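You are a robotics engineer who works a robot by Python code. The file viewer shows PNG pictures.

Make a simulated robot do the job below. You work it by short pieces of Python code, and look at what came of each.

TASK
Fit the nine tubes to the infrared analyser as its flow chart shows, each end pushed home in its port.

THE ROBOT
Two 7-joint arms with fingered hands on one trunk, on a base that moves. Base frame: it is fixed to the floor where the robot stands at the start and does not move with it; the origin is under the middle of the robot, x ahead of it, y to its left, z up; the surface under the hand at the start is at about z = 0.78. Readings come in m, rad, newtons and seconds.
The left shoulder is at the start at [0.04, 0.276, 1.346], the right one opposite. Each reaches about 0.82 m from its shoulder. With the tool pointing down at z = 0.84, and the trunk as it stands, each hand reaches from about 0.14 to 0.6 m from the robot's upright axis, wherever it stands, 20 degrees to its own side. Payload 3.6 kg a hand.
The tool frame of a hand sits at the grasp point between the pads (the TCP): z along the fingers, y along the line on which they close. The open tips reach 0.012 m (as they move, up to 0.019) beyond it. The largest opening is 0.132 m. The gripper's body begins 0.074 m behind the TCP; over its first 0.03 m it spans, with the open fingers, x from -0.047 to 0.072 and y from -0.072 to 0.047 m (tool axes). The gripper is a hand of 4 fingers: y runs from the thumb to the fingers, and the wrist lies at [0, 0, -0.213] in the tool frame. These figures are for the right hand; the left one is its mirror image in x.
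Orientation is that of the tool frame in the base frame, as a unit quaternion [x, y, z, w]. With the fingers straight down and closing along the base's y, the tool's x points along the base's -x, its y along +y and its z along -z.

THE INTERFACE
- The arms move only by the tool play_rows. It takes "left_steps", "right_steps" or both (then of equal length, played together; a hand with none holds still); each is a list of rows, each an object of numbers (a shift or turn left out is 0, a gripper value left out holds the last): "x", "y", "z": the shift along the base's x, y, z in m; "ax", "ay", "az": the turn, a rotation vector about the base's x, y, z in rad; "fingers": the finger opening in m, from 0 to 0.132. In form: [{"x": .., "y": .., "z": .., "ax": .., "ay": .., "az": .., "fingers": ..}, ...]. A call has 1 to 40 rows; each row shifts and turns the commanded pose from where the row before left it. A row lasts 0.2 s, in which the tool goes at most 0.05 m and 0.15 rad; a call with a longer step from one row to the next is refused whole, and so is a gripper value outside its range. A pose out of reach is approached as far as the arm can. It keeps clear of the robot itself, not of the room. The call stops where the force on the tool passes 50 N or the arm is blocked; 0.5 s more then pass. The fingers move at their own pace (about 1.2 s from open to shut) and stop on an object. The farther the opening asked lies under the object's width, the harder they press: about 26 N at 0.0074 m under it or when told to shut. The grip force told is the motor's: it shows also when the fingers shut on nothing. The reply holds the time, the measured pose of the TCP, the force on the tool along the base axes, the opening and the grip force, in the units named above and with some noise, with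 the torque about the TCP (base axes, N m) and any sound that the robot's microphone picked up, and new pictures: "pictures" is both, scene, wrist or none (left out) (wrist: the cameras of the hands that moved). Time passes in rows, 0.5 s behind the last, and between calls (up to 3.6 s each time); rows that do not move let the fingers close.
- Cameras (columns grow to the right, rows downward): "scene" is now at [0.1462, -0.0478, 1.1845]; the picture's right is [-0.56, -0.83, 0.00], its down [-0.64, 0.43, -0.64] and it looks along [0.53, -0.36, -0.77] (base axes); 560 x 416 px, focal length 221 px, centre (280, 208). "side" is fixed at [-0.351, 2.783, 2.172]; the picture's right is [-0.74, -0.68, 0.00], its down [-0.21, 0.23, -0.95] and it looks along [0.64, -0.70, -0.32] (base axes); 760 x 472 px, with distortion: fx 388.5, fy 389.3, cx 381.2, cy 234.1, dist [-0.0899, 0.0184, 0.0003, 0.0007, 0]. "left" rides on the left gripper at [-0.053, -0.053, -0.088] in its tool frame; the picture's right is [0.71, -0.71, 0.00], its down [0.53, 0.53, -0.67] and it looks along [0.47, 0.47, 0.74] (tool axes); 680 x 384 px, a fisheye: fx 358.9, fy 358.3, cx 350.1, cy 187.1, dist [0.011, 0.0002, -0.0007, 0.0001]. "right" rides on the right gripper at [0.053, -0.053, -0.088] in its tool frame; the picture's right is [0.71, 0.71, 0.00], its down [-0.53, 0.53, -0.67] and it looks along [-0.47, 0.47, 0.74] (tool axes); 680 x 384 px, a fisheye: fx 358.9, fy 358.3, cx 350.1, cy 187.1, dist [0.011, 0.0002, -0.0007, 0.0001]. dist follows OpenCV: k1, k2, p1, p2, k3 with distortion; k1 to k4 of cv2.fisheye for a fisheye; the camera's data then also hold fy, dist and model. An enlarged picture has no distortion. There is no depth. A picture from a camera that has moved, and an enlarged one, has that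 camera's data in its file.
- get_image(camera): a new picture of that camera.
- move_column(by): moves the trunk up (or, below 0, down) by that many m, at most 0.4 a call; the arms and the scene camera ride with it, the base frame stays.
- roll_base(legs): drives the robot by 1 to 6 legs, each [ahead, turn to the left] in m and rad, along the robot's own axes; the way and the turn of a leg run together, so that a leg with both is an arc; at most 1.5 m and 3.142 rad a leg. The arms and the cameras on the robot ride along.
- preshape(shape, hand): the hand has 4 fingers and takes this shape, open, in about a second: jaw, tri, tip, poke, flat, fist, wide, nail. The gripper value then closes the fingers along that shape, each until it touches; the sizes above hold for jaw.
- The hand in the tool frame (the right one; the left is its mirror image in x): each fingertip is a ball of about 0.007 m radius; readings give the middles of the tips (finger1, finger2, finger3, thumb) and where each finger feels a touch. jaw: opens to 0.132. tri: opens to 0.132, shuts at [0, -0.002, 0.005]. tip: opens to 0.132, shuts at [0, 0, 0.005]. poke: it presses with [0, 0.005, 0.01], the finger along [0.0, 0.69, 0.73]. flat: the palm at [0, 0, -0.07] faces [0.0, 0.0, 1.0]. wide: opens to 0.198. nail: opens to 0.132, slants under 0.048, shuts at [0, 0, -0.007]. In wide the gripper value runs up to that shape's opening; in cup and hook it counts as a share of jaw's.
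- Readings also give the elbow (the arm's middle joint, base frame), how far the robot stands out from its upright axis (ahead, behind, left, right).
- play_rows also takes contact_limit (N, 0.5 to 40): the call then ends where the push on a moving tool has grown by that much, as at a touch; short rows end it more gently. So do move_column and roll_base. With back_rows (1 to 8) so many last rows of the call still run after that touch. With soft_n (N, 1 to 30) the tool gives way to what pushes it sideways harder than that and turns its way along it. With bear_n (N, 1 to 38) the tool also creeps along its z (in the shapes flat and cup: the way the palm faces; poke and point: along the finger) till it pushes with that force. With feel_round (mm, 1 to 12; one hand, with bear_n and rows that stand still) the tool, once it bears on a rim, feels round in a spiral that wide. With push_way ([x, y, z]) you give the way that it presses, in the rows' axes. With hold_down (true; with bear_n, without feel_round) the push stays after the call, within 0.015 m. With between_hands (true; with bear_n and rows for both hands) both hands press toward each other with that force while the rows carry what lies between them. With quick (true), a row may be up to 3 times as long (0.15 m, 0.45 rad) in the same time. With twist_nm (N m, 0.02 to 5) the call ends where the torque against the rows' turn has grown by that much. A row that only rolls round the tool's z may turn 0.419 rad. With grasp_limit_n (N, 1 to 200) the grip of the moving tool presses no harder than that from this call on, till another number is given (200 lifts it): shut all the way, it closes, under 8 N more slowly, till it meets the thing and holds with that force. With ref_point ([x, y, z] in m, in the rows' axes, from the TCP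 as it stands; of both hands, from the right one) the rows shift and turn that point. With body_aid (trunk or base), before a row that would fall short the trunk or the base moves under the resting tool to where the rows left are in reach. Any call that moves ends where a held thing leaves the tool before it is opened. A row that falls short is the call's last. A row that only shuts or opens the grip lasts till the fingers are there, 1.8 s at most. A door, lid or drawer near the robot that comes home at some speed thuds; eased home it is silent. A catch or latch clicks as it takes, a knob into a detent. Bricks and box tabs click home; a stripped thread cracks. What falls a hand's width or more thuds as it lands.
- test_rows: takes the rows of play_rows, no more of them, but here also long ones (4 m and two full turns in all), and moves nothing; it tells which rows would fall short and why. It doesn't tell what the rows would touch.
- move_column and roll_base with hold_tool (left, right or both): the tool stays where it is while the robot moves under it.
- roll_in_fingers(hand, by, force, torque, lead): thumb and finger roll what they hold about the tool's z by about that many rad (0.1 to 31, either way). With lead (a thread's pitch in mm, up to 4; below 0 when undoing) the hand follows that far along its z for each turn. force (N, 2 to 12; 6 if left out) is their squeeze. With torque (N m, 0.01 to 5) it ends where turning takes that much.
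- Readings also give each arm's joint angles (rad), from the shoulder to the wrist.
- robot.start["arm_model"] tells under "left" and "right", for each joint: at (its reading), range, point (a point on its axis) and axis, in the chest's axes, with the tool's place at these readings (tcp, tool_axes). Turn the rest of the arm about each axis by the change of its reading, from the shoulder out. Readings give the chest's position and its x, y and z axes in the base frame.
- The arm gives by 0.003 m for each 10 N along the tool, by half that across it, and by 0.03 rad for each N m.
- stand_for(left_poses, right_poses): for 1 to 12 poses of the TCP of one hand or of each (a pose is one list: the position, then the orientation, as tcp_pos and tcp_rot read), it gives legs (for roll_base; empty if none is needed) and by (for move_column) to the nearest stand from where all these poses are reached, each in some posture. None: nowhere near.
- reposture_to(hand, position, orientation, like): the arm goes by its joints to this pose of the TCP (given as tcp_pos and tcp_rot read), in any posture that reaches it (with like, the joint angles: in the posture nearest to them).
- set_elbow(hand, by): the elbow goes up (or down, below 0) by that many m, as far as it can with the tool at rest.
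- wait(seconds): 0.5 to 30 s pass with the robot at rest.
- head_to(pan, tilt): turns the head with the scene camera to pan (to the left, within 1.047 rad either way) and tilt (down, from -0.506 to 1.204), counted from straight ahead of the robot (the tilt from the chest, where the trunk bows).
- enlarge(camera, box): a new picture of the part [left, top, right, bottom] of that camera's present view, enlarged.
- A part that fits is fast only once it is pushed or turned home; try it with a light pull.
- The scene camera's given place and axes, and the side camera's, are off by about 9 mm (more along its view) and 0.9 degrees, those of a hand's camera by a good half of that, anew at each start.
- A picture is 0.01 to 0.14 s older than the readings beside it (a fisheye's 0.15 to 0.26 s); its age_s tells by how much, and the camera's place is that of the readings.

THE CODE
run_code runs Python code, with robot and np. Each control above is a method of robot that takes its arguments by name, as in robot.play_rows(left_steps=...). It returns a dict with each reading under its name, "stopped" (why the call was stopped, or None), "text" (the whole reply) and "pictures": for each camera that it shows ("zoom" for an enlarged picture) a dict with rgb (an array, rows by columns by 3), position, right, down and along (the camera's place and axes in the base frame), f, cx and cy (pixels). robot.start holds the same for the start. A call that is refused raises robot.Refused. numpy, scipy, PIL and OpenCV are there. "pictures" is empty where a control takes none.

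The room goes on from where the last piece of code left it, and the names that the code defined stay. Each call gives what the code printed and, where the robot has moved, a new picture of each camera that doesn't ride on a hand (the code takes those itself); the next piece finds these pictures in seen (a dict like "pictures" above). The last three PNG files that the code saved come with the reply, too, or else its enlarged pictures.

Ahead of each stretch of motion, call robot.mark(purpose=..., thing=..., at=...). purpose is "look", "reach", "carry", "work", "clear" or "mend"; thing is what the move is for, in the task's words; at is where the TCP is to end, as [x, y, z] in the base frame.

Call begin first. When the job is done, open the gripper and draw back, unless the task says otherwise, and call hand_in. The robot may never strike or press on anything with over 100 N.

Request:
begin()

```text
The code runs in /workdir/runs/start0.
time: 0.0
left_tcp_pos: [0.4188, -0.0181, 1.1829]
left_tcp_rot: [0.0, 1.0, 0.0, 0.001]
left_ft_force: [0.3, -0.2, 0.4]
left_torque: [-0.02, 0.0, -0.01]
left_finger_gap: 0.1321
left_gripper_force: 0.0
left_shape: jaw
left_fingertips: [[-0.0726, -0.0008, 0.0055], [-0.0002, 0.0725, 0.0053], [0.0734, 0.0, 0.0053], [0.0005, -0.0732, 0.0052]]
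left_joint angles: [1.721, 0.403, -1.321, 1.491, -1.396, 1.548, -0.14]
left_elbow: [0.3483, 0.2641, 1.3993]
right_tcp_pos: [0.298, -0.3795, 0.9889]
right_tcp_rot: [0.0, 1.0, 0.0, 0.0]
right_ft_force: [0.5, 0.2, 0.2]
right_torque: [-0.01, 0.02, 0.0]
right_finger_gap: 0.1319
right_gripper_force: 0.1
right_shape: jaw
right_fingertips: [[0.0722, -0.0002, 0.0055], [0.0, 0.0715, 0.005], [-0.0722, 0.0001, 0.0049], [0.0005, -0.072, 0.005]]
right_joint angles: [0.284, 1.36, -0.628, 2.246, 1.197, -1.426, -0.695]
right_elbow: [0.0973, -0.5832, 1.2536]
trunk travel left (down, up): [-0.6, 0.076]
robot x, y, heading: [0.0005, 0.0013, -0.004]
stands out: [0.499, 0.258, 0.349, 0.651]
chest position: [0.0011, -0.0003, 1.3218]
chest axes: [[1.0, 0.0, -0.0022], [0.0, 1.0, 0.0001], [0.0022, -0.0001, 1.0]]
head pan, tilt: [-0.597, 0.876]
at 0 s; pictures: scene, side
```

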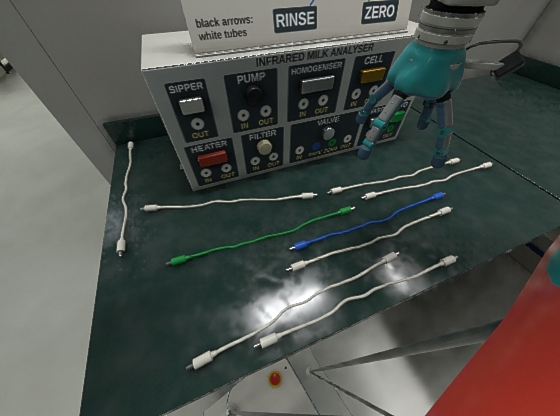

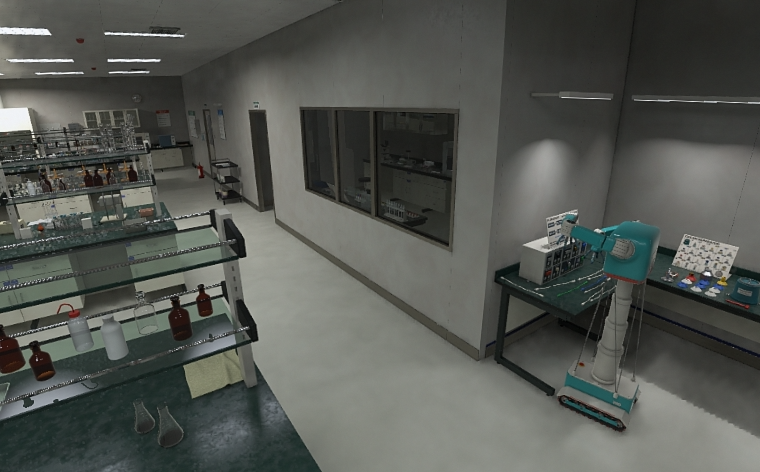

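```python
import json
print(robot.start.keys())
print(robot.start['arm_model'])
for k,v in robot.start['pictures'].items():
    print(k,{a:(b if a!='rgb' else b.shape) for a,b in v.items()})
r=robot.enlarge(camera='scene',box=[130,0,430,200])
print({a:(b if a!='rgb' else b.shape) for a,b in r['pictures']['zoom'].items()})
r=robot.enlarge(camera='side',box=[490,195,650,325])
```

```text
dict_keys(['stopped', 'text', 'time', 'left_tcp_pos', 'left_tcp_rot', 'left_ft_force', 'left_torque', 'left_finger_gap', 'left_gripper_force', 'left_shape', 'left_fingertips', 'left_joint angles', 'left_elbow', 'right_tcp_pos', 'right_tcp_rot', 'right_ft_force', 'right_torque', 'right_finger_gap', 'right_gripper_force', 'right_shape', 'right_fingertips', 'right_joint angles', 'right_elbow', 'trunk travel left (down, up)', 'robot x, y, heading', 'stands out', 'chest position', 'chest axes', 'head pan, tilt', 'pictures', 'arm_model'])
{'left': {'at': [1.72159, 0.40335, -1.32087, 1.49034, -1.39557, 1.54758, -0.14032], 'range': [[-1.15192, 2.96706], [-0.40143, 2.56563], [-2.56563, 2.56563], [0.03491, 2.51327], [-2.86234, 2.86234], [-2.00713, 2.00713], [-3.00197, 3.00197]], 'point': [[0.019, 0.2147, 0.0015], [0.0389, 0.2759, 0.0236], [0.1309, 0.2809, 0.0399], [0.3474, 0.2637, 0.0768], [0.3888, 0.1764, 0.0799], [0.4163, -0.0174, 0.0754], [0.4165, -0.0174, 0.0204]], 'axis': [[0.0002, -0.9554, -0.2955], [-0.1509, -0.2921, 0.9444], [-0.9833, -0.0544, -0.174], [0.1715, 0.0468, -0.9841], [-0.1405, 0.9898, 0.0226], [0.9901, 0.1405, 0.0022], [-0.0022, 0.0003, 1.0]], 'slides': [False, False, False, False, False, False, False], 'tcp': [0.4168, -0.0175, -0.1375], 'tool_axes': [[-1.0, -0.0007, -0.0022], [-0.0007, 1.0, -0.0003], [0.0022, -0.0003, -1.0]]}, 'right': {'at': [0.28519, 1.35961, -0.62762, 2.24606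, 1.19764, -1.42593, -0.69429], 'range': [[-1.15192, 2.96706], [-0.40143, 2.56563], [-2.56563, 2.56563], [0.03491, 2.51327], [-2.86234, 2.86234], [-2.00713, 2.00713], [-3.00197, 3.00197]], 'point': [[0.019, -0.2145, 0.0015], [0.0247, -0.2823, 0.0023], [0.0375, -0.3733, -0.0155], [0.0945, -0.5798, -0.067], [0.1727, -0.5282, -0.0906], [0.2967, -0.3792, -0.1187], [0.2968, -0.3792, -0.1737]], 'axis': [[-0.0002, -0.9553, 0.2956], [-0.9594, -0.0831, -0.2694], [0.1378, -0.972, -0.1906], [0.3642, -0.1293, 0.9223], [0.6328, 0.7609, -0.1432], [0.769, -0.6392, 0.0019], [0.0022, -0.0004, -1.0]], 'slides': [False, False, False, False, False, False, False], 'tcp': [0.2971, -0.3793, -0.3316], 'tool_axes': [[-1.0, -0.0008, -0.0021], [-0.0008, 1.0, -0.0004], [0.0022, -0.0004, -1.0]]}}
scene {'position': array([ 0.1462, -0.0478,  1.1845]), 'right': array([-5.623e-01, -8.269e-01,  4.000e-04]), 'down': array([-0.6359,  0.4321, -0.6394]), 'along': array([ 0.5286, -0.3598, -0.7689]), 'f': 220.7, 'cx': 280.0, 'cy': 208.0, 'age_s': 0.014, 'rgb': (416, 560, 3)}
right {'position': array([ 0.2461, -0.4319,  1.0764]), 'right': array([-0.7074,  0.7068, -0.0012]), 'down': array([0.5259, 0.5275, 0.6672]), 'along': array([ 0.4722,  0.4714, -0.7448]), 'f': 358.9, 'cx': 350.1, 'cy': 187.1, 'fy': 358.3, 'dist': array([ 0.011 ,  0.0002, -0.0007,  0.0001]), 'model': 'fisheye', 'age_s': 0.221, 'rgb': (384, 680, 3)}
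left {'position': array([ 0.4733, -0.0701,  1.271 ]), 'right': array([-7.070e-01, -7.072e-01,  4.000e-04]), 'down': array([-0.5264,  0.5267,  0.6674]), 'along': array([-0.4722,  0.4717, -0.7447]), 'f': 358.9, 'cx': 350.1, 'cy': 187.1, 'fy': 358.3, 'dist': array([ 0.011 ,  0.0002, -0.0007,  0.0001]), 'model': 'fisheye', 'age_s': 0.234, 'rgb': (384, 680, 3)}
side {'position': array([-0.351,  2.783,  2.172]), 'right': array([-0.7372, -0.6756,  0.    ]), 'down': array([-0.2147,  0.2343, -0.9482]), 'along': array([ 0.6406, -0.699 , -0.3178]), 'f': 388.5, 'cx': 381.2, 'cy': 234.1, 'fy': 389.3, 'dist': array([-0.0899,  0.0184,  0.0003,  0.0007,  0.    ]), 'model': 'radial', 'age_s': 0.042, 'rgb': (472, 760, 3)}
{'position': array([ 0.1462, -0.0478,  1.1845]), 'right': array([-5.623e-01, -8.269e-01,  4.000e-04]), 'down': array([-0.6359,  0.4321, -0.6394]), 'along': array([ 0.5286, -0.3598, -0.7689]), 'f': 412.0, 'cx': 280.0, 'cy': 388.3, 'age_s': 0.014, 'rgb': (416, 560, 3)}
at 0 s; pictures: 002_zoom.png, 003_zoom.png
```

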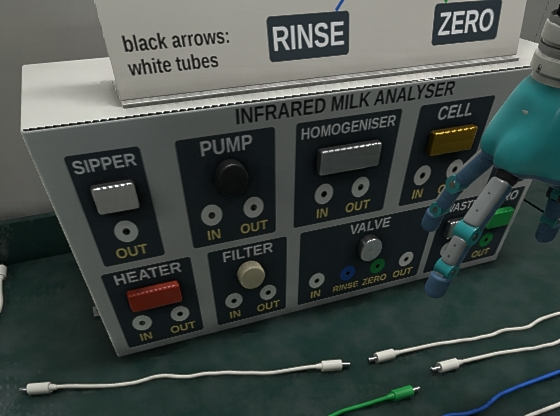

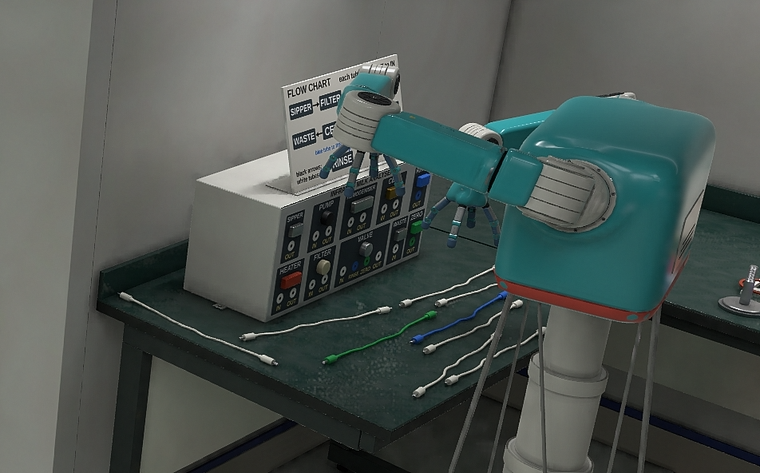

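```python
from PIL import Image
def save(p,name,scale=1):
    im=Image.fromarray(p['rgb'] if isinstance(p,dict) else p)
    if scale!=1: im=im.resize((int(im.width*scale),int(im.height*scale)),Image.LANCZOS)
    im.save(name)
S0=robot.start['pictures']['scene']
save(robot.start['pictures']['right'],'r0.png',1.5)
save(robot.start['pictures']['left'],'l0.png',1.5)
robot.mark(purpose='look',thing='flow chart',at=[0.298,-0.3795,0.9889])
r=robot.head_to(pan=-0.55,tilt=0.3)
print(r['text'])
S1=r['pictures']['scene']
z=robot.enlarge(camera='scene',box=[150,70,430,270])
save(z['pictures']['zoom'],'z.png',1.5)
```

```text
time: 1.4
left_tcp_pos: [0.4211, -0.0172, 1.1807]
left_tcp_rot: [0.0, 1.0, 0.0, 0.0]
left_ft_force: [-0.2, 0.0, -0.5]
left_torque: [-0.02, 0.01, -0.02]
left_finger_gap: 0.1321
left_gripper_force: 0.0
left_shape: jaw
left_fingertips: [[-0.0726, -0.0008, 0.0055], [-0.0002, 0.0725, 0.0053], [0.0734, 0.0, 0.0053], [0.0005, -0.0732, 0.0052]]
left_joint angles: [1.719, 0.405, -1.321, 1.491, -1.396, 1.546, -0.141]
left_elbow: [0.3458, 0.2664, 1.3959]
right_tcp_pos: [0.2981, -0.3798, 0.9882]
right_tcp_rot: [0.0, 1.0, 0.0, 0.0]
right_ft_force: [0.4, 0.7, 0.2]
right_torque: [-0.02, -0.02, 0.03]
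right_finger_gap: 0.1319
right_gripper_force: 0.0
right_shape: jaw
right_fingertips: [[0.0722, -0.0002, 0.0055], [0.0, 0.0715, 0.005], [-0.0722, 0.0001, 0.0049], [0.0005, -0.072, 0.005]]
right_joint angles: [0.286, 1.356, -0.63, 2.244, 1.196, -1.428, -0.693]
right_elbow: [0.0991, -0.5784, 1.2558]
trunk travel left (down, up): [-0.6, 0.076]
robot x, y, heading: [0.0005, 0.0013, -0.004]
stands out: [0.499, 0.258, 0.349, 0.651]
chest position: [0.0011, -0.0003, 1.3218]
chest axes: [[1.0, 0.0, -0.0022], [0.0, 1.0, 0.0001], [0.0022, -0.0001, 1.0]]
head pan, tilt: [-0.55, 0.3]
at 1 s; pictures: scene, side, r0.png, l0.png, z.png
```

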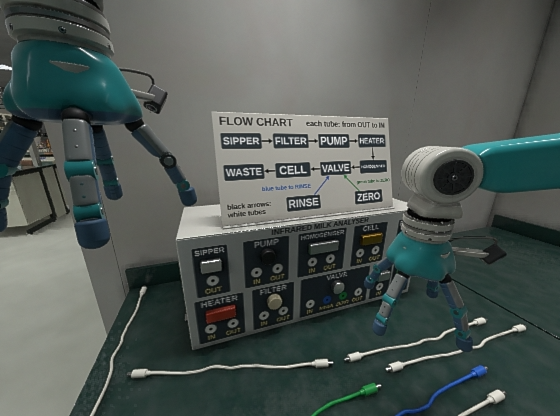

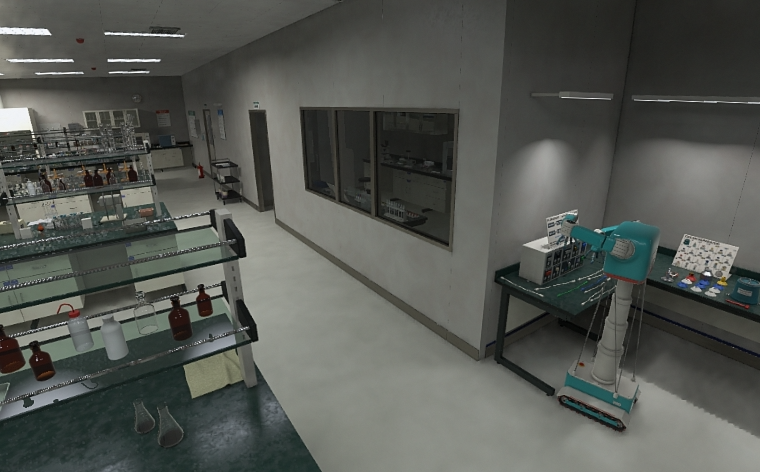

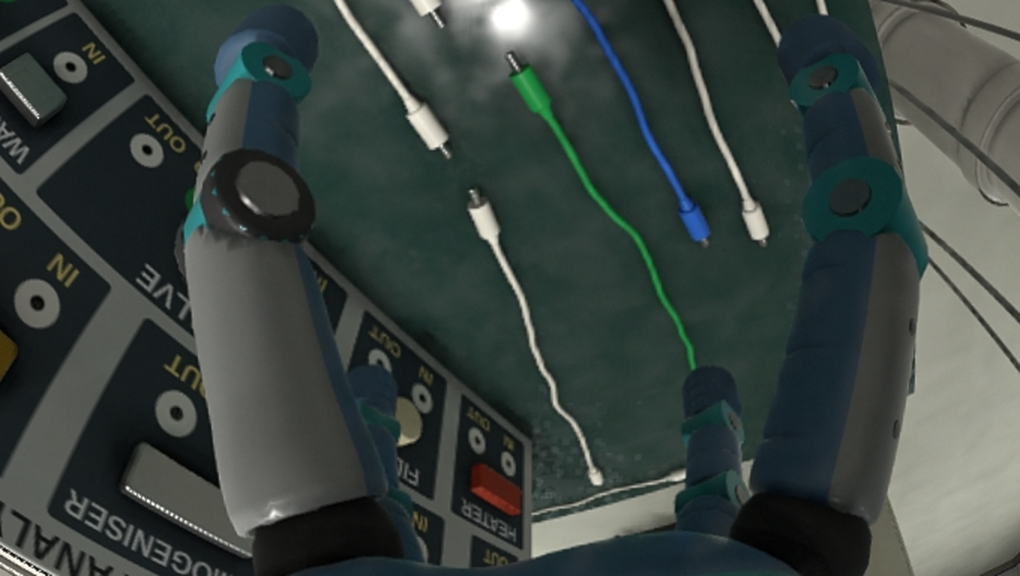

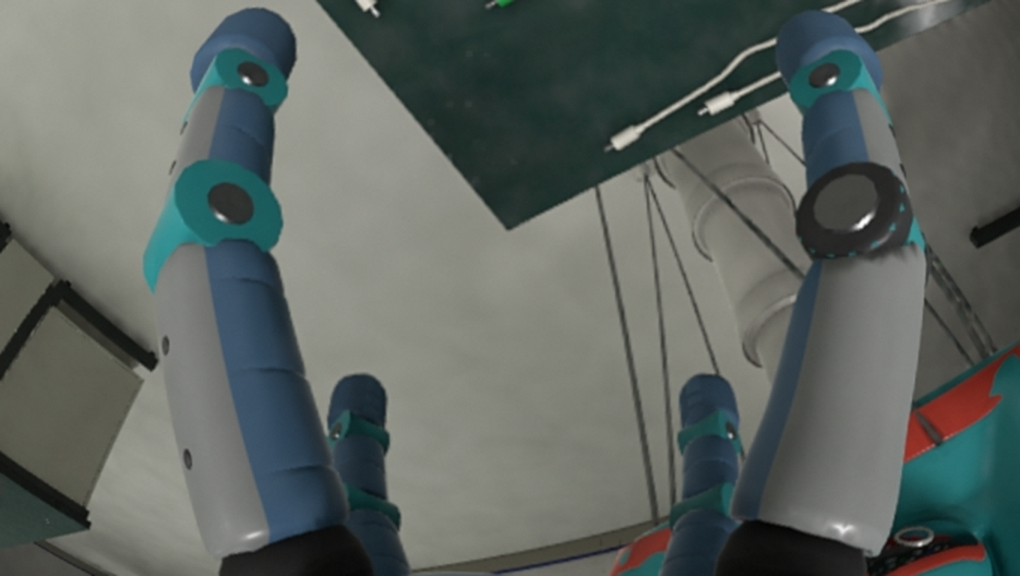

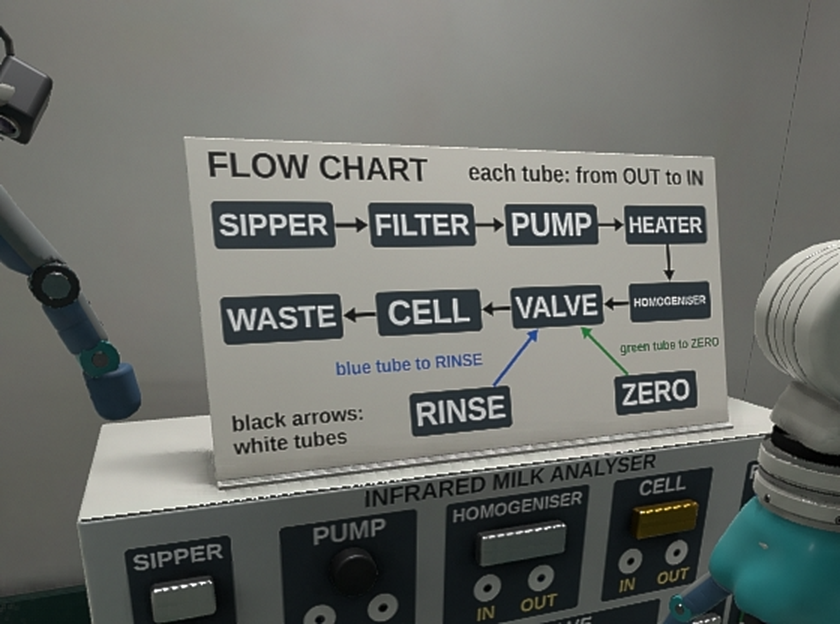

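```python
import cv2
from scipy.spatial.transform import Rotation as Rot
np.set_printoptions(precision=4,suppress=True,linewidth=150)
def camR(p): 
    M=np.array([p['right'],p['down'],p['along']]).T
    U,_,Vt=np.linalg.svd(M); return U@Vt
def ray_c(p,uv):
    uv=np.array(uv,float).reshape(-1,1,2)
    K=np.array([[p['f'],0,p['cx']],[0,p.get('fy',p['f']),p['cy']],[0,0,1]])
    m=p.get('model')
    if m=='fisheye': n=cv2.fisheye.undistortPoints(uv,K,np.array(p['dist'],float))
    elif m=='radial': n=cv2.undistortPoints(uv,K,np.array(p['dist'],float))
    else: n=(uv-[p['cx'],p['cy']])/[K[0,0],K[1,1]]
    n=n.reshape(-1,2); d=np.c_[n,np.ones(len(n))]
    return d/np.linalg.norm(d,axis=1)[:,None]
def ray(p,uv): return ray_c(p,uv)@camR(p).T
def onz(p,uv,z=0.78):
    d=ray(p,uv); o=np.array(p['position']); return o+d*((z-o[2])/d[:,2])[:,None]
def proj_c(p,X):
    X=np.array(X,float).reshape(-1,3)
    K=np.array([[p['f'],0,p['cx']],[0,p.get('fy',p['f']),p['cy']],[0,0,1]])
    m=p.get('model')
    if m=='fisheye':
        r=np.hypot(X[:,0],X[:,1]); th=np.arctan2(r,X[:,2]); k=p['dist']
        td=th*(1+k[0]*th**2+k[1]*th**4+k[2]*th**6+k[3]*th**8)
        n=X[:,:2]*(td/np.maximum(r,1e-12))[:,None]
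        return n*[K[0,0],K[1,1]]+[p['cx'],p['cy']]
    if m=='radial':
        return cv2.projectPoints(X.reshape(-1,1,3),np.zeros(3),np.zeros(3),K,np.array(p['dist'],float))[0].reshape(-1,2)
    return X[:,:2]/X[:,2:]*[K[0,0],K[1,1]]+[p['cx'],p['cy']]
def proj(p,X): return proj_c(p,(np.array(X,float).reshape(-1,3)-p['position'])@camR(p))
def tri(obs):
    A=np.zeros((3,3));b=np.zeros(3)
    for p,uv in obs:
        d=ray(p,uv)[0]; M=np.eye(3)-np.outer(d,d); A+=M;b+=M@p['position']
    return np.linalg.solve(A,b)
print('panel bottom',onz(S0,[(192,191),(398,141)]))
print('table corners',onz(S0,[(105,140),(84,400),(215,400),(540,240)]))
tubes0={'A':[(131,143),(120,256)],'B':[(141,209),(318,194)],'C':[(328,193),(461,159)],'D':[(362,198),(492,164)],'G':[(166,264),(355,208)],'Bl':[(289,249),(445,194)],'E':[(286,269),(452,209)],'F':[(186,368),(399,254)],'H':[(253,347),(457,258)]}
for k,v in tubes0.items():
    P=onz(S0,v,0.786); print(k,P[0],P[1],np.linalg.norm(P[0]-P[1]))
Z1=robot.enlarge(camera='scene',box=[170,230,310,360])['pictures']['zoom']
Z2=robot.enlarge(camera='scene',box=[280,210,420,330])['pictures']['zoom']
Z3=robot.enlarge(camera='side',box=[535,235,595,290])['pictures']['zoom']
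save(Z1,'z1.png',1.6);save(Z2,'z2.png',1.6);save(Z3,'z3.png',1.6)
```

```text
panel bottom [[ 0.5968 -0.0834  0.78  ]
 [ 0.4426 -0.7048  0.78  ]]
table corners [[ 0.9736  0.0673  0.78  ]
 [ 0.2911  0.1812  0.78  ]
 [ 0.1892  0.0315  0.78  ]
 [ 0.04   -0.645   0.78  ]]
A [0.8978 0.0011 0.786 ] [0.4963 0.0986 0.786 ] 0.41321151450037374
B [0.6004 0.0363 0.786 ] [ 0.4045 -0.3376  0.786 ] 0.4220978504431969
C [ 0.3932 -0.3604  0.786 ] [ 0.2789 -0.769   0.786 ] 0.4242298670739795
D [ 0.3339 -0.4177  0.786 ] [ 0.2178 -0.8189  0.786 ] 0.41763604659868153
G [0.4276 0.0279 0.786 ] [ 0.3212 -0.38    0.786 ] 0.421586235141998
Bl [ 0.3202 -0.1884  0.786 ] [ 0.2275 -0.5982  0.786 ] 0.42008397577828194
E [ 0.2884 -0.1586  0.786 ] [ 0.1914 -0.5655  0.786 ] 0.4183900437096059
F [0.2455 0.051  0.786 ] [ 0.1872 -0.364   0.786 ] 0.4190763751057056
H [ 0.2132 -0.0432  0.786 ] [ 0.1172 -0.4514  0.786 ] 0.4193240056073357
at 1 s; pictures: z1.png, z2.png, z3.png
```

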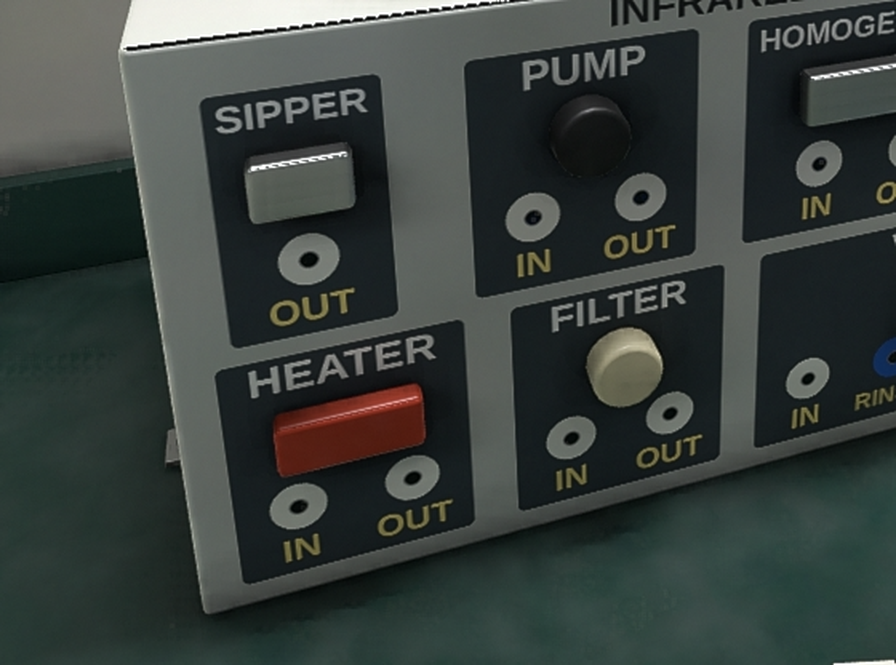

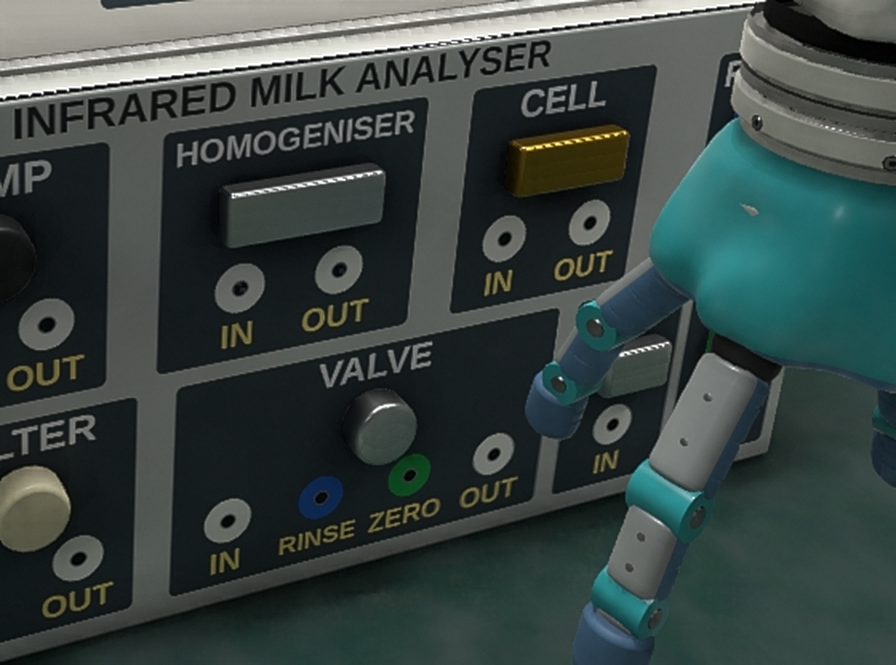

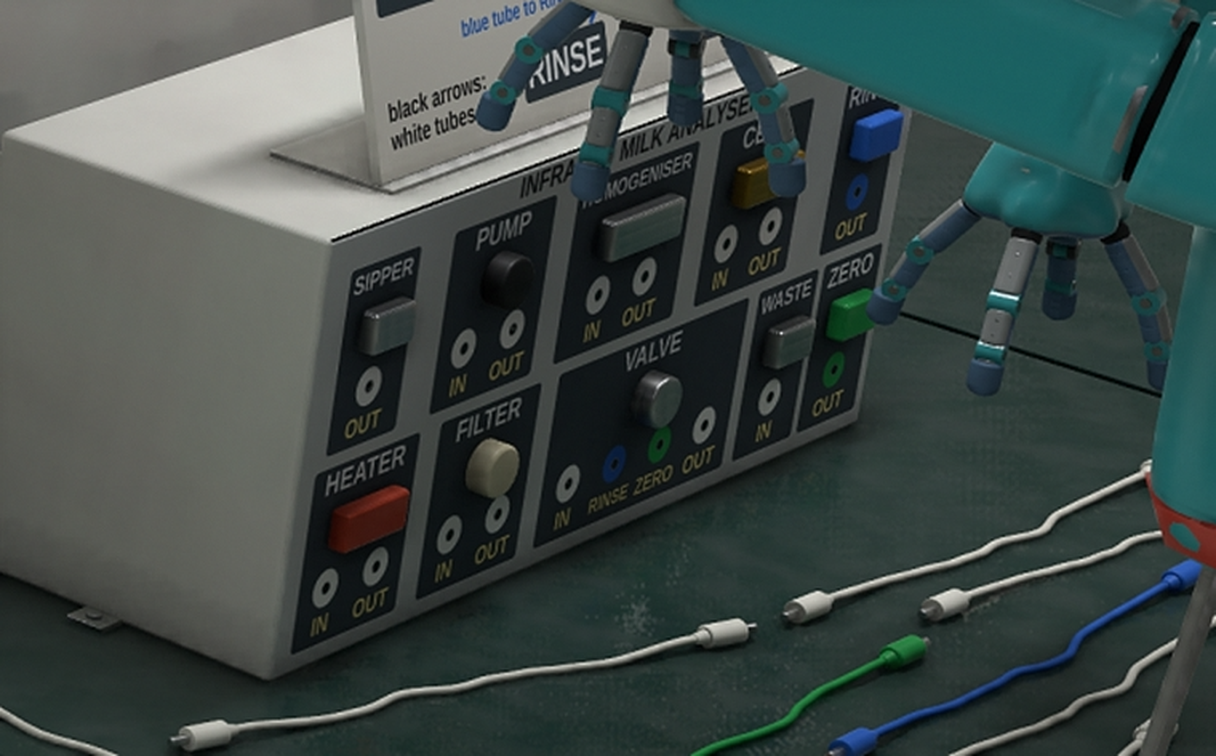

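```python
print(r['right_tcp_pos'],r['right_tcp_rot'],r['right_joint angles'],r['chest position'])
Za=robot.enlarge(camera='right',box=[255,55,375,175])['pictures']['zoom']
print({a:(b if a!='rgb' else b.shape) for a,b in Za.items()})
Zb=robot.enlarge(camera='right',box=[0,0,200,330])['pictures']['zoom']
Zc=robot.enlarge(camera='right',box=[220,200,400,384])['pictures']['zoom']
save(Za,'z1.png',1.8);save(Zb,'z2.png',1.8);save(Zc,'z3.png',1.8)
```

```text
[0.2981, -0.3798, 0.9882] [0.0, 1.0, 0.0, 0.0] [0.286, 1.356, -0.63, 2.244, 1.196, -1.428, -0.693] [0.0011, -0.0003, 1.3218]
{'position': array([ 0.2448, -0.4309,  1.0758]), 'right': array([-0.7078,  0.7064,  0.0002]), 'down': array([0.5261, 0.5268, 0.6676]), 'along': array([ 0.4715,  0.4725, -0.7445]), 'f': 1881.4, 'cx': 538.6, 'cy': 743.7, 'age_s': 0.241, 'rgb': (680, 680, 3)}
at 1 s; pictures: z1.png, z2.png, z3.png
```

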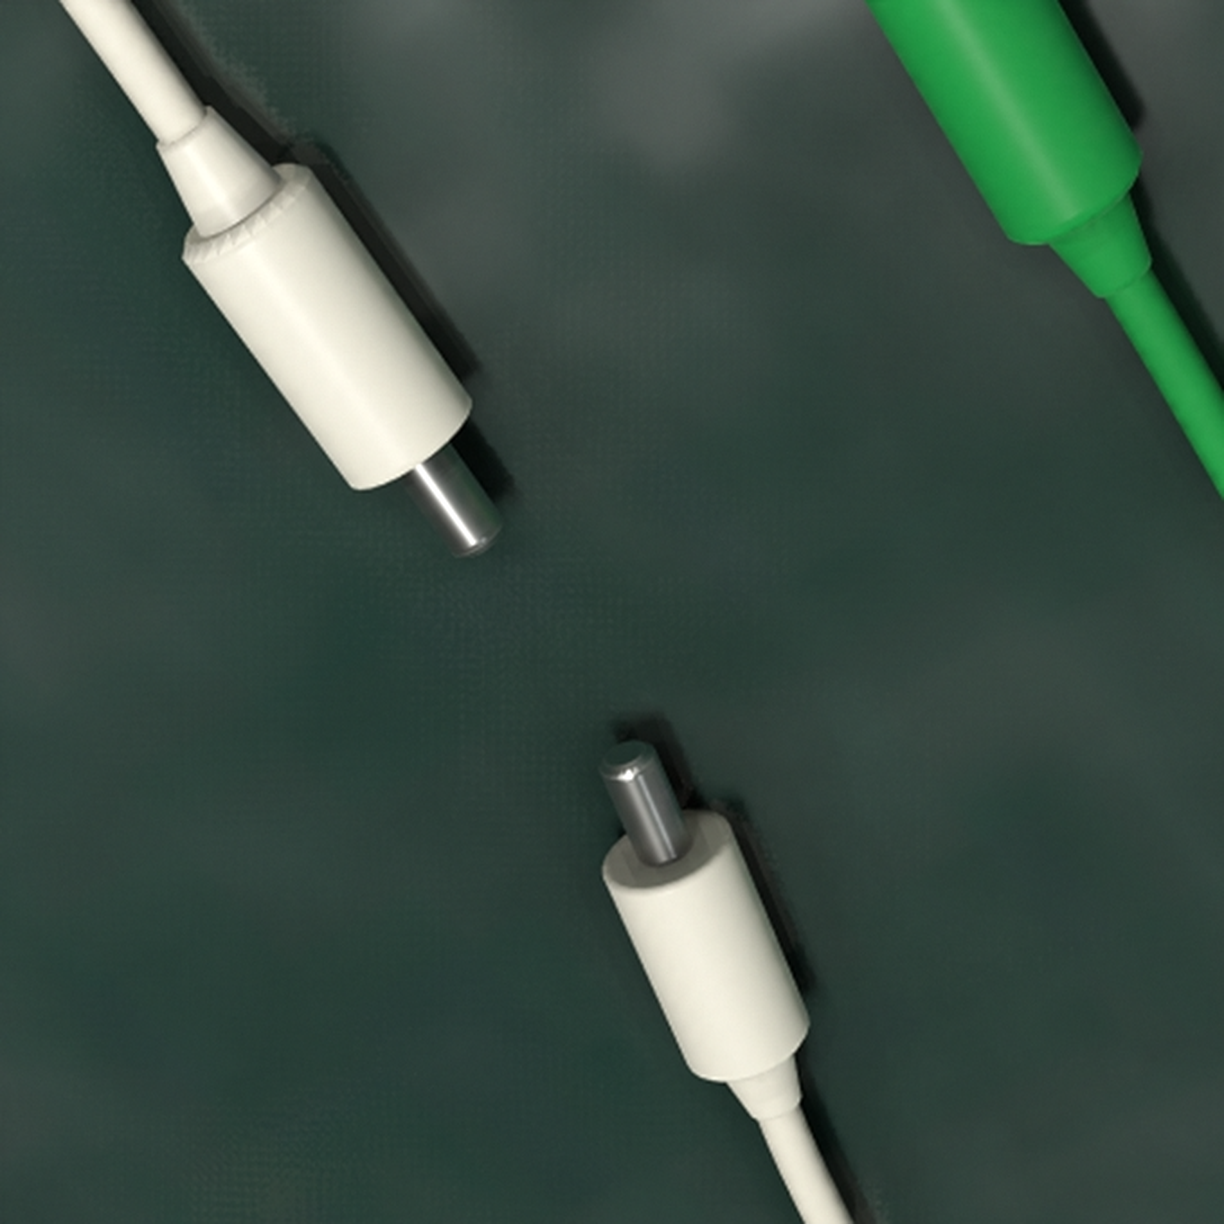

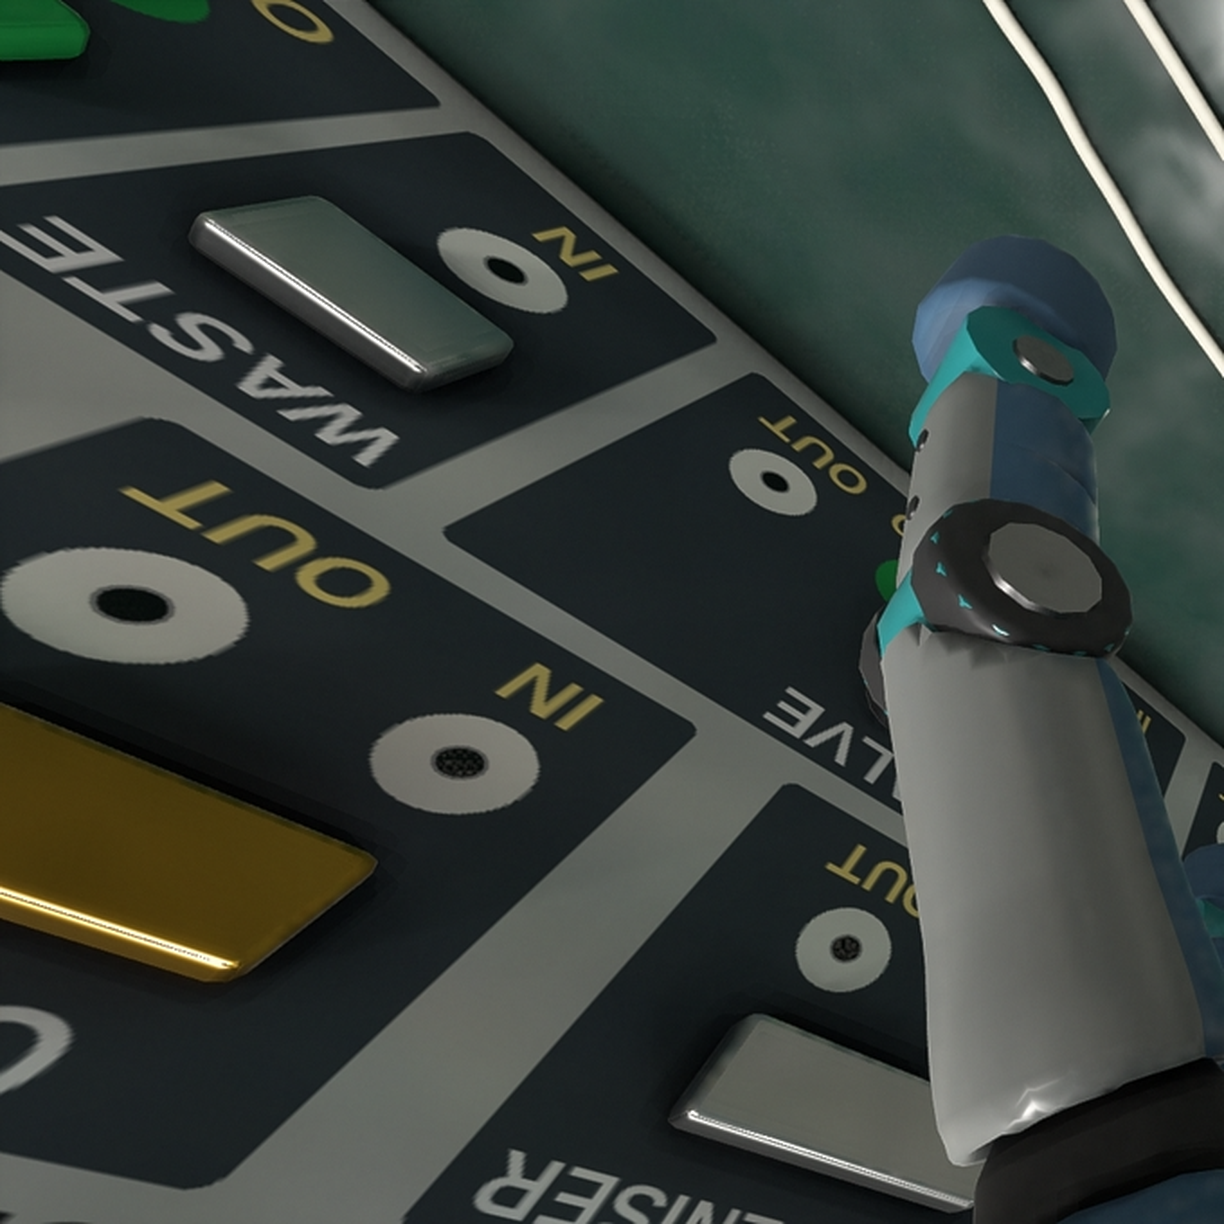

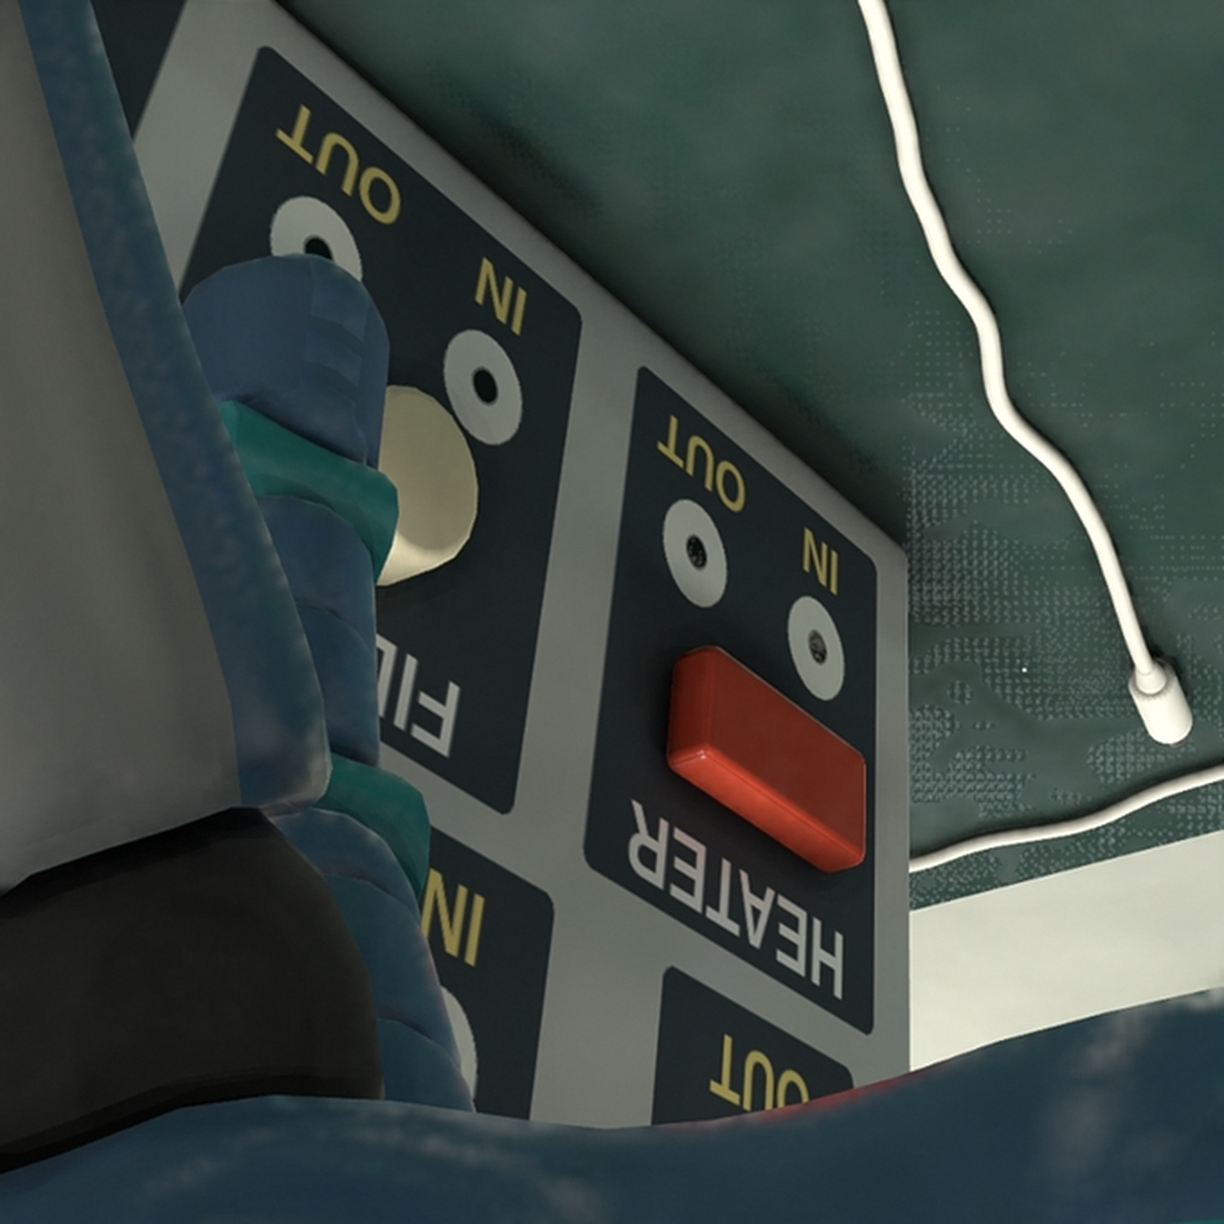

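```python
for i in range(4):
    q=robot.get_image(camera='right'); p=q['pictures']['right']
    print([k for k in q.keys()] if i==0 else '',p['position'],p['along'],p['right'])
for i in range(3):
    q=robot.get_image(camera='scene'); p=q['pictures']['scene']
    print(p['position'],p['along'],p['right'])
# plug dimensions
P=onz(Za,np.array([(478,538),(415,447),(248,213),(184,124),(357,488),(472,402),(183,258),(312,170),(158,146),(212,107),(453,552),(503,520),(100,55),(135,35)])/1.8,0.787)
print(P)
for a,b in [(0,1),(1,2),(2,3),(4,5),(6,7),(8,9),(10,11),(12,13)]: print(a,b,np.linalg.norm(P[a]-P[b]))
P=onz(Za,np.array([(628,760),(667,848),(752,1047),(778,1105),(603,875),(732,822)])/1.8,0.787)
for a,b in [(0,1),(1,2),(2,3),(4,5)]: print(a,b,np.linalg.norm(P[a]-P[b]))
```

```text
['stopped', 'text', 'taken', 'pictures'] [ 0.2448 -0.4309  1.0758] [ 0.4715  0.4725 -0.7445] [-0.7078  0.7064  0.0002]
 [ 0.2448 -0.4309  1.0758] [ 0.4715  0.4725 -0.7445] [-0.7078  0.7064  0.0002]
 [ 0.2448 -0.4309  1.0758] [ 0.4715  0.4725 -0.7445] [-0.7078  0.7064  0.0002]
 [ 0.2448 -0.4309  1.0758] [ 0.4715  0.4725 -0.7445] [-0.7078  0.7064  0.0002]
[ 0.166  -0.0552  1.241 ] [ 0.8145 -0.4991 -0.296 ] [-0.5224 -0.8527  0.0004]
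[ 0.166  -0.0552  1.241 ] [ 0.8145 -0.4991 -0.296 ] [-0.5224 -0.8527  0.0004]
[ 0.166  -0.0552  1.241 ] [ 0.8145 -0.4991 -0.296 ] [-0.5224 -0.8527  0.0004]
[[ 0.3888 -0.3523  0.787 ]
 [ 0.3857 -0.3624  0.787 ]
 [ 0.3785 -0.387   0.787 ]
 [ 0.376  -0.3958  0.787 ]
 [ 0.3928 -0.3636  0.787 ]
 [ 0.3784 -0.3616  0.787 ]
 [ 0.3859 -0.3886  0.787 ]
 [ 0.3714 -0.3854  0.787 ]
 [ 0.3792 -0.3962  0.787 ]
 [ 0.3731 -0.3949  0.787 ]
 [ 0.3916 -0.3531  0.787 ]
 [ 0.3856 -0.3519  0.787 ]
 [ 0.3762 -0.4044  0.787 ]
 [ 0.3727 -0.4033  0.787 ]]
0 1 0.010566627080832405
1 2 0.025578725306305054
2 3 0.009119194649341855
4 5 0.014469406460410401
6 7 0.01488568063274594
8 9 0.006245210963312826
10 11 0.0060567484787243915
12 13 0.0036908469003571025
0 1 0.010887472200816584
1 2 0.026257969938361183
2 3 0.008182514515938306
4 5 0.014896928030982507
at 1 s; pictures: none, as the robot has not moved
```

```python
man=[(Z1,1.6,{'sipO':(309,259),'pumpI':(532,217),'pumpO':(641,197),'homI':(819,163),'heatI':(298,506),'heatO':(412,478),'filtI':(571,438),'filtO':(670,413),'valI':(807,378)}),
(Z2,1.6,{'pumpO':(46,324),'homI':(239,288),'homO':(339,269),'cellI':(504,238),'cellO':(590,222),'filtO':(78,558),'valI':(227,520),'valR':(320,497),'valZ':(409,475),'valO':(493,454),'wasteI':(612,425)}),
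(Zb,1.8,{'wasteI':(504,270),'valO':(773,482),'cellO':(131,603),'cellI':(459,763),'homO':(845,949)}),
(Zc,1.8,{'filtI':(484,385),'heatO':(696,552),'heatI':(817,647)}),
(Z3,1.6,{'sipO':(369,386),'pumpI':(463,348),'pumpO':(512,328),'homI':(598,294),'homO':(644,275),'cellI':(726,243),'cellO':(770,226),'rinO':(856,191),'heatI':(325,588),'heatO':(376,566),'filtI':(449,535),'filtO':(497,514),'valI':(568,483),'valR':(614,463),'valZ':(659,443),'valO':(704,425),'wasteI':(769,397),'zeroO':(834,369)})]
names=['sipO','pumpI','pumpO','homI','homO','cellI','cellO','rinO','heatI','heatO','filtI','filtO','valI','valR','valZ','valO','wasteI','zeroO']
upper=names[:8]
T={}
for n in names:
    o=[(p,(np.array(d[n])+.5)/s-.5) for p,s,d in man[:4] if n in d]
    if any(p is Zb or p is Zc for p,_ in o):
        T[n]=tri(o); print(n,T[n],[np.round(proj(p,T[n])[0]-uv,1) for p,uv in o])
X=np.array(list(T.values())); c=X.mean(0); print(np.linalg.svd(X-c))
nrm=np.linalg.svd(X-c)[2][2]
def onplane(p,uv,c,nrm):
    d=ray(p,uv); o=np.array(p['position']); return o+d*(((c-o)@nrm)/(d@nrm))[:,None]
for p,s,d in man[:2]:
    for n in d:
        P=onplane(p,(np.array(d[n])+.5)/s-.5,c,nrm)[0]; print(n,P, (P-c)@np.array([-0.241,-0.971,0]))
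```

```text
homO [ 0.5129 -0.4139  0.9561] [array([0.2, 6.3]), array([-8. ,  7.1])]
cellI [ 0.495  -0.5017  0.9547] [array([0.1, 6.1]), array([-14. ,   7.5])]
cellO [ 0.4851 -0.5516  0.9536] [array([-0.1,  6. ]), array([-21.2,   7. ])]
heatI [ 0.5746 -0.1264  0.8364] [array([0.7, 7.6]), array([-6.6,  9.5])]
heatO [ 0.564 -0.174  0.836] [array([0.9, 7.2]), array([-7.1,  9.8])]
filtI [ 0.548  -0.2457  0.8355] [array([1.3, 7. ]), array([-8.4, 10.8])]
valO [ 0.4896 -0.5089  0.8343] [array([2.3, 6.4]), array([-6.9,  5.6])]
wasteI [ 0.4731 -0.5805  0.8339] [array([2.5, 6.1]), array([-9.1,  5.9])]
SVDResult(U=array([[-0.0783,  0.4889,  0.7017,  0.3194,  0.2652,  0.2095,  0.0102, -0.2147],
       [-0.257 ,  0.3784, -0.0628, -0.1081, -0.0242,  0.0992,  0.5468,  0.6824],
       [-0.3585,  0.3132, -0.6482,  0.3728,  0.3168,  0.2015, -0.2297, -0.1434],
       [ 0.5498,  0.0055, -0.1009,  0.7506, -0.1994, -0.1309,  0.1188,  0.2304],
       [ 0.4523, -0.0528, -0.0661, -0.1924,  0.8435, -0.1079,  0.0695,  0.1529],
       [ 0.3055, -0.1395, -0.0549, -0.102 , -0.0876,  0.9298, -0.0069,  0.0385],
       [-0.2335, -0.4538, -0.0243,  0.2304,  0.1661,  0.069 ,  0.7143, -0.3785],
       [-0.3803, -0.5399,  0.2555,  0.2888,  0.2056,  0.087 , -0.3449,  0.4964]]), S=array([0.4931, 0.1445, 0.0021]), Vh=array([[ 0.2087,  0.9642, -0.1638],
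       [ 0.0645,  0.1535,  0.986 ],
       [-0.9759,  0.2163,  0.0302]]))
sipO [ 0.5748 -0.1418  0.961 ] -0.25261134222985104
pumpI [ 0.5548 -0.2322  0.9608] -0.16006441111359426
pumpO [ 0.544  -0.2806  0.9604] -0.11046652469482342
homI [ 0.525  -0.3666  0.9604] -0.02233679058619089
heatI [ 0.5746 -0.1265  0.843 ] -0.2674260515549326
heatO [ 0.5641 -0.1738  0.8424] -0.21899290379630754
filtI [ 0.5483 -0.2449  0.8421] -0.14613234677574405
filtO [ 0.5377 -0.2926  0.8419] -0.09732903842969956
valI [ 0.5221 -0.3632  0.8419] -0.02492872895467248
pumpO [ 0.5441 -0.2802  0.9606] -0.11084069147955097
homI [ 0.525  -0.3663  0.9602] -0.02267618162101235
homO [ 0.5143 -0.4147  0.9602] 0.026897654729678314
cellI [ 0.4952 -0.501   0.9599] 0.11533222875184511
cellO [ 0.4844 -0.5496  0.9597] 0.16507179961716645
filtO [ 0.5378 -0.2924  0.8422] -0.09746321479860308
valI [ 0.522  -0.3634  0.8421] -0.024790465587429807
valR [ 0.5115 -0.4108  0.8417] 0.023763242684106057
valZ [ 0.5009 -0.4586  0.8413] 0.07275702188392727
valO [ 0.4904 -0.5061  0.841 ] 0.12143716069176676
wasteI [ 0.4744 -0.5778  0.84  ] 0.1949078931105648
at 1 s; pictures: none, as the robot has not moved
```

```python
from scipy.optimize import least_squares
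from scipy.ndimage import map_coordinates
Z=np.array([0,0,1.])
def unit(v): v=np.array(v,float); return v/np.linalg.norm(v)
CAL={k:np.zeros(6) for k in ['scene','right','left','side']}
for p,c_ in [(S0,'scene'),(S1,'scene'),(Z1,'scene'),(Z2,'scene'),(Z3,'side'),(Za,'right'),(Zb,'right'),(Zc,'right')]: p['cam']=c_
def fix(p,cal=None):
    c=(cal or CAL)[p['cam']]; R0=camR(p); R1=R0@Rot.from_rotvec(c[3:]).as_matrix()
    q=dict(p); q['position']=np.array(p['position'])+R0@c[:3]; q['right'],q['down'],q['along']=R1.T; return q
def zoom(cam,box):
    p=robot.enlarge(camera=cam,box=[int(round(b)) for b in box])['pictures']['zoom']; p['cam']=cam; return p
def pic(cam):
    p=robot.get_image(camera=cam)['pictures'][cam]; p['cam']=cam; return p
def sample(p,X):
    uv=proj(p,X); im=p['rgb'].astype(np.float32)
    return np.stack([map_coordinates(im[...,k],[uv[:,1]+PO,uv[:,0]+PO],order=1,mode='nearest') for k in range(3)],-1)
PO=0.0
def ringfit(p,X0,nrm,R0=0.0115,srch=0.004):
    # p: corrected picture; fits the ring's outer edge in the panel plane; returns centre pixel, radius, inlier share
    e1=unit(np.cross(nrm,Z)); e2=np.cross(e1,nrm)
    ang=np.linspace(0,2*np.pi,72,endpoint=False); dirs=np.outer(np.cos(ang),e1)+np.outer(np.sin(ang),e2)
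    c=np.array(X0,float)
    for it,w in enumerate([srch,0.002,0.0015]):
        rr=np.linspace(R0-w,R0+w,61)
        X=c+dirs[:,None,:]*rr[None,:,None]
        v=sample(p,X.reshape(-1,3)).reshape(72,61,3).max(-1)
        g=-(v[:,6:]-v[:,:-6]); k=g.argmax(1); st=g.max(1)
        re=[]
        for i in range(72):
            a,b=max(0,k[i]-5),min(55,k[i]+6); ww=np.maximum(g[i,a:b]-0.4*st[i],0)+1e-9; re.append((rr[3:-3][a:b]*ww).sum()/ww.sum())
        re=np.array(re); ok=st>0.4*np.percentile(st,75)
        A=np.c_[np.cos(ang),np.sin(ang),np.ones(72)]
        s=least_squares(lambda x:(A@x-re)[ok]/0.0002,[0,0,R0],loss='cauchy',x_scale=1e-3).x
        c=c+s[0]*e1+s[1]*e2; R0=s[2]; inl=(np.abs(A@s-re)<0.0004)&ok
    return proj(p,c)[0],R0,inl.mean(),c
OBS=[]
for p,s,d in man:
    for n in d:
        uv=(np.array(d[n])+.5)/s-.5
        if p['cam']=='side': OBS.append((p,n,uv,1.0)); continue
        X0=onplane(p,uv,c,nrm)[0]
        u2,R_,inl,_=ringfit(p,X0,unit([nrm[0],nrm[1],0]))
        print(n,np.round(u2-uv,1),round(R_,4),round(inl,2)); OBS.append((p,n,u2,0.5))
```

```text
sipO [-0.3 -0. ] 0.0119 1.0
pumpI [0.3 0. ] 0.0119 0.97
pumpO [-0.5 -0.1] 0.0119 0.97
homI [-0.2  0.2] 0.0119 0.93
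heatI [0.3 0.2] 0.0118 0.99
heatO [ 0.2 -0.2] 0.0118 0.97
filtI [-0.1 -0.2] 0.0118 0.89
filtO [-0.4  0. ] 0.0118 0.89
valI [0.2 0.2] 0.0118 0.88
pumpO [0.  0.1] 0.0119 0.99
homI [0.3 0.1] 0.0119 0.92
homO [-0.2  0.4] 0.012 0.9
cellI [-0.   0.3] 0.012 0.86
cellO [-0.5  0.4] 0.012 0.86
filtO [-0.2  0.2] 0.0118 0.93
valI [0.2 0.6] 0.0119 0.89
valR [0.2 0.2] 0.0118 0.89
valZ [-0.   0.1] 0.0119 0.86
valO [-0.   0.1] 0.0119 0.83
wasteI [-0.2 -0.5] 0.0119 0.86
wasteI [0.6 0.5] 0.0121 1.0
valO [0.8 0.1] 0.0121 0.99
cellO [0.8 1.3] 0.0122 1.0
cellI [ 0.3 -0.1] 0.0123 1.0
homO [ 0.1 -0.3] 0.0122 1.0
filtI [-0.4  0.7] 0.0121 1.0
heatO [-0.5  0.2] 0.012 0.97
heatI [-0.5  0.1] 0.012 0.97
at 1 s; pictures: none, as the robot has not moved
```

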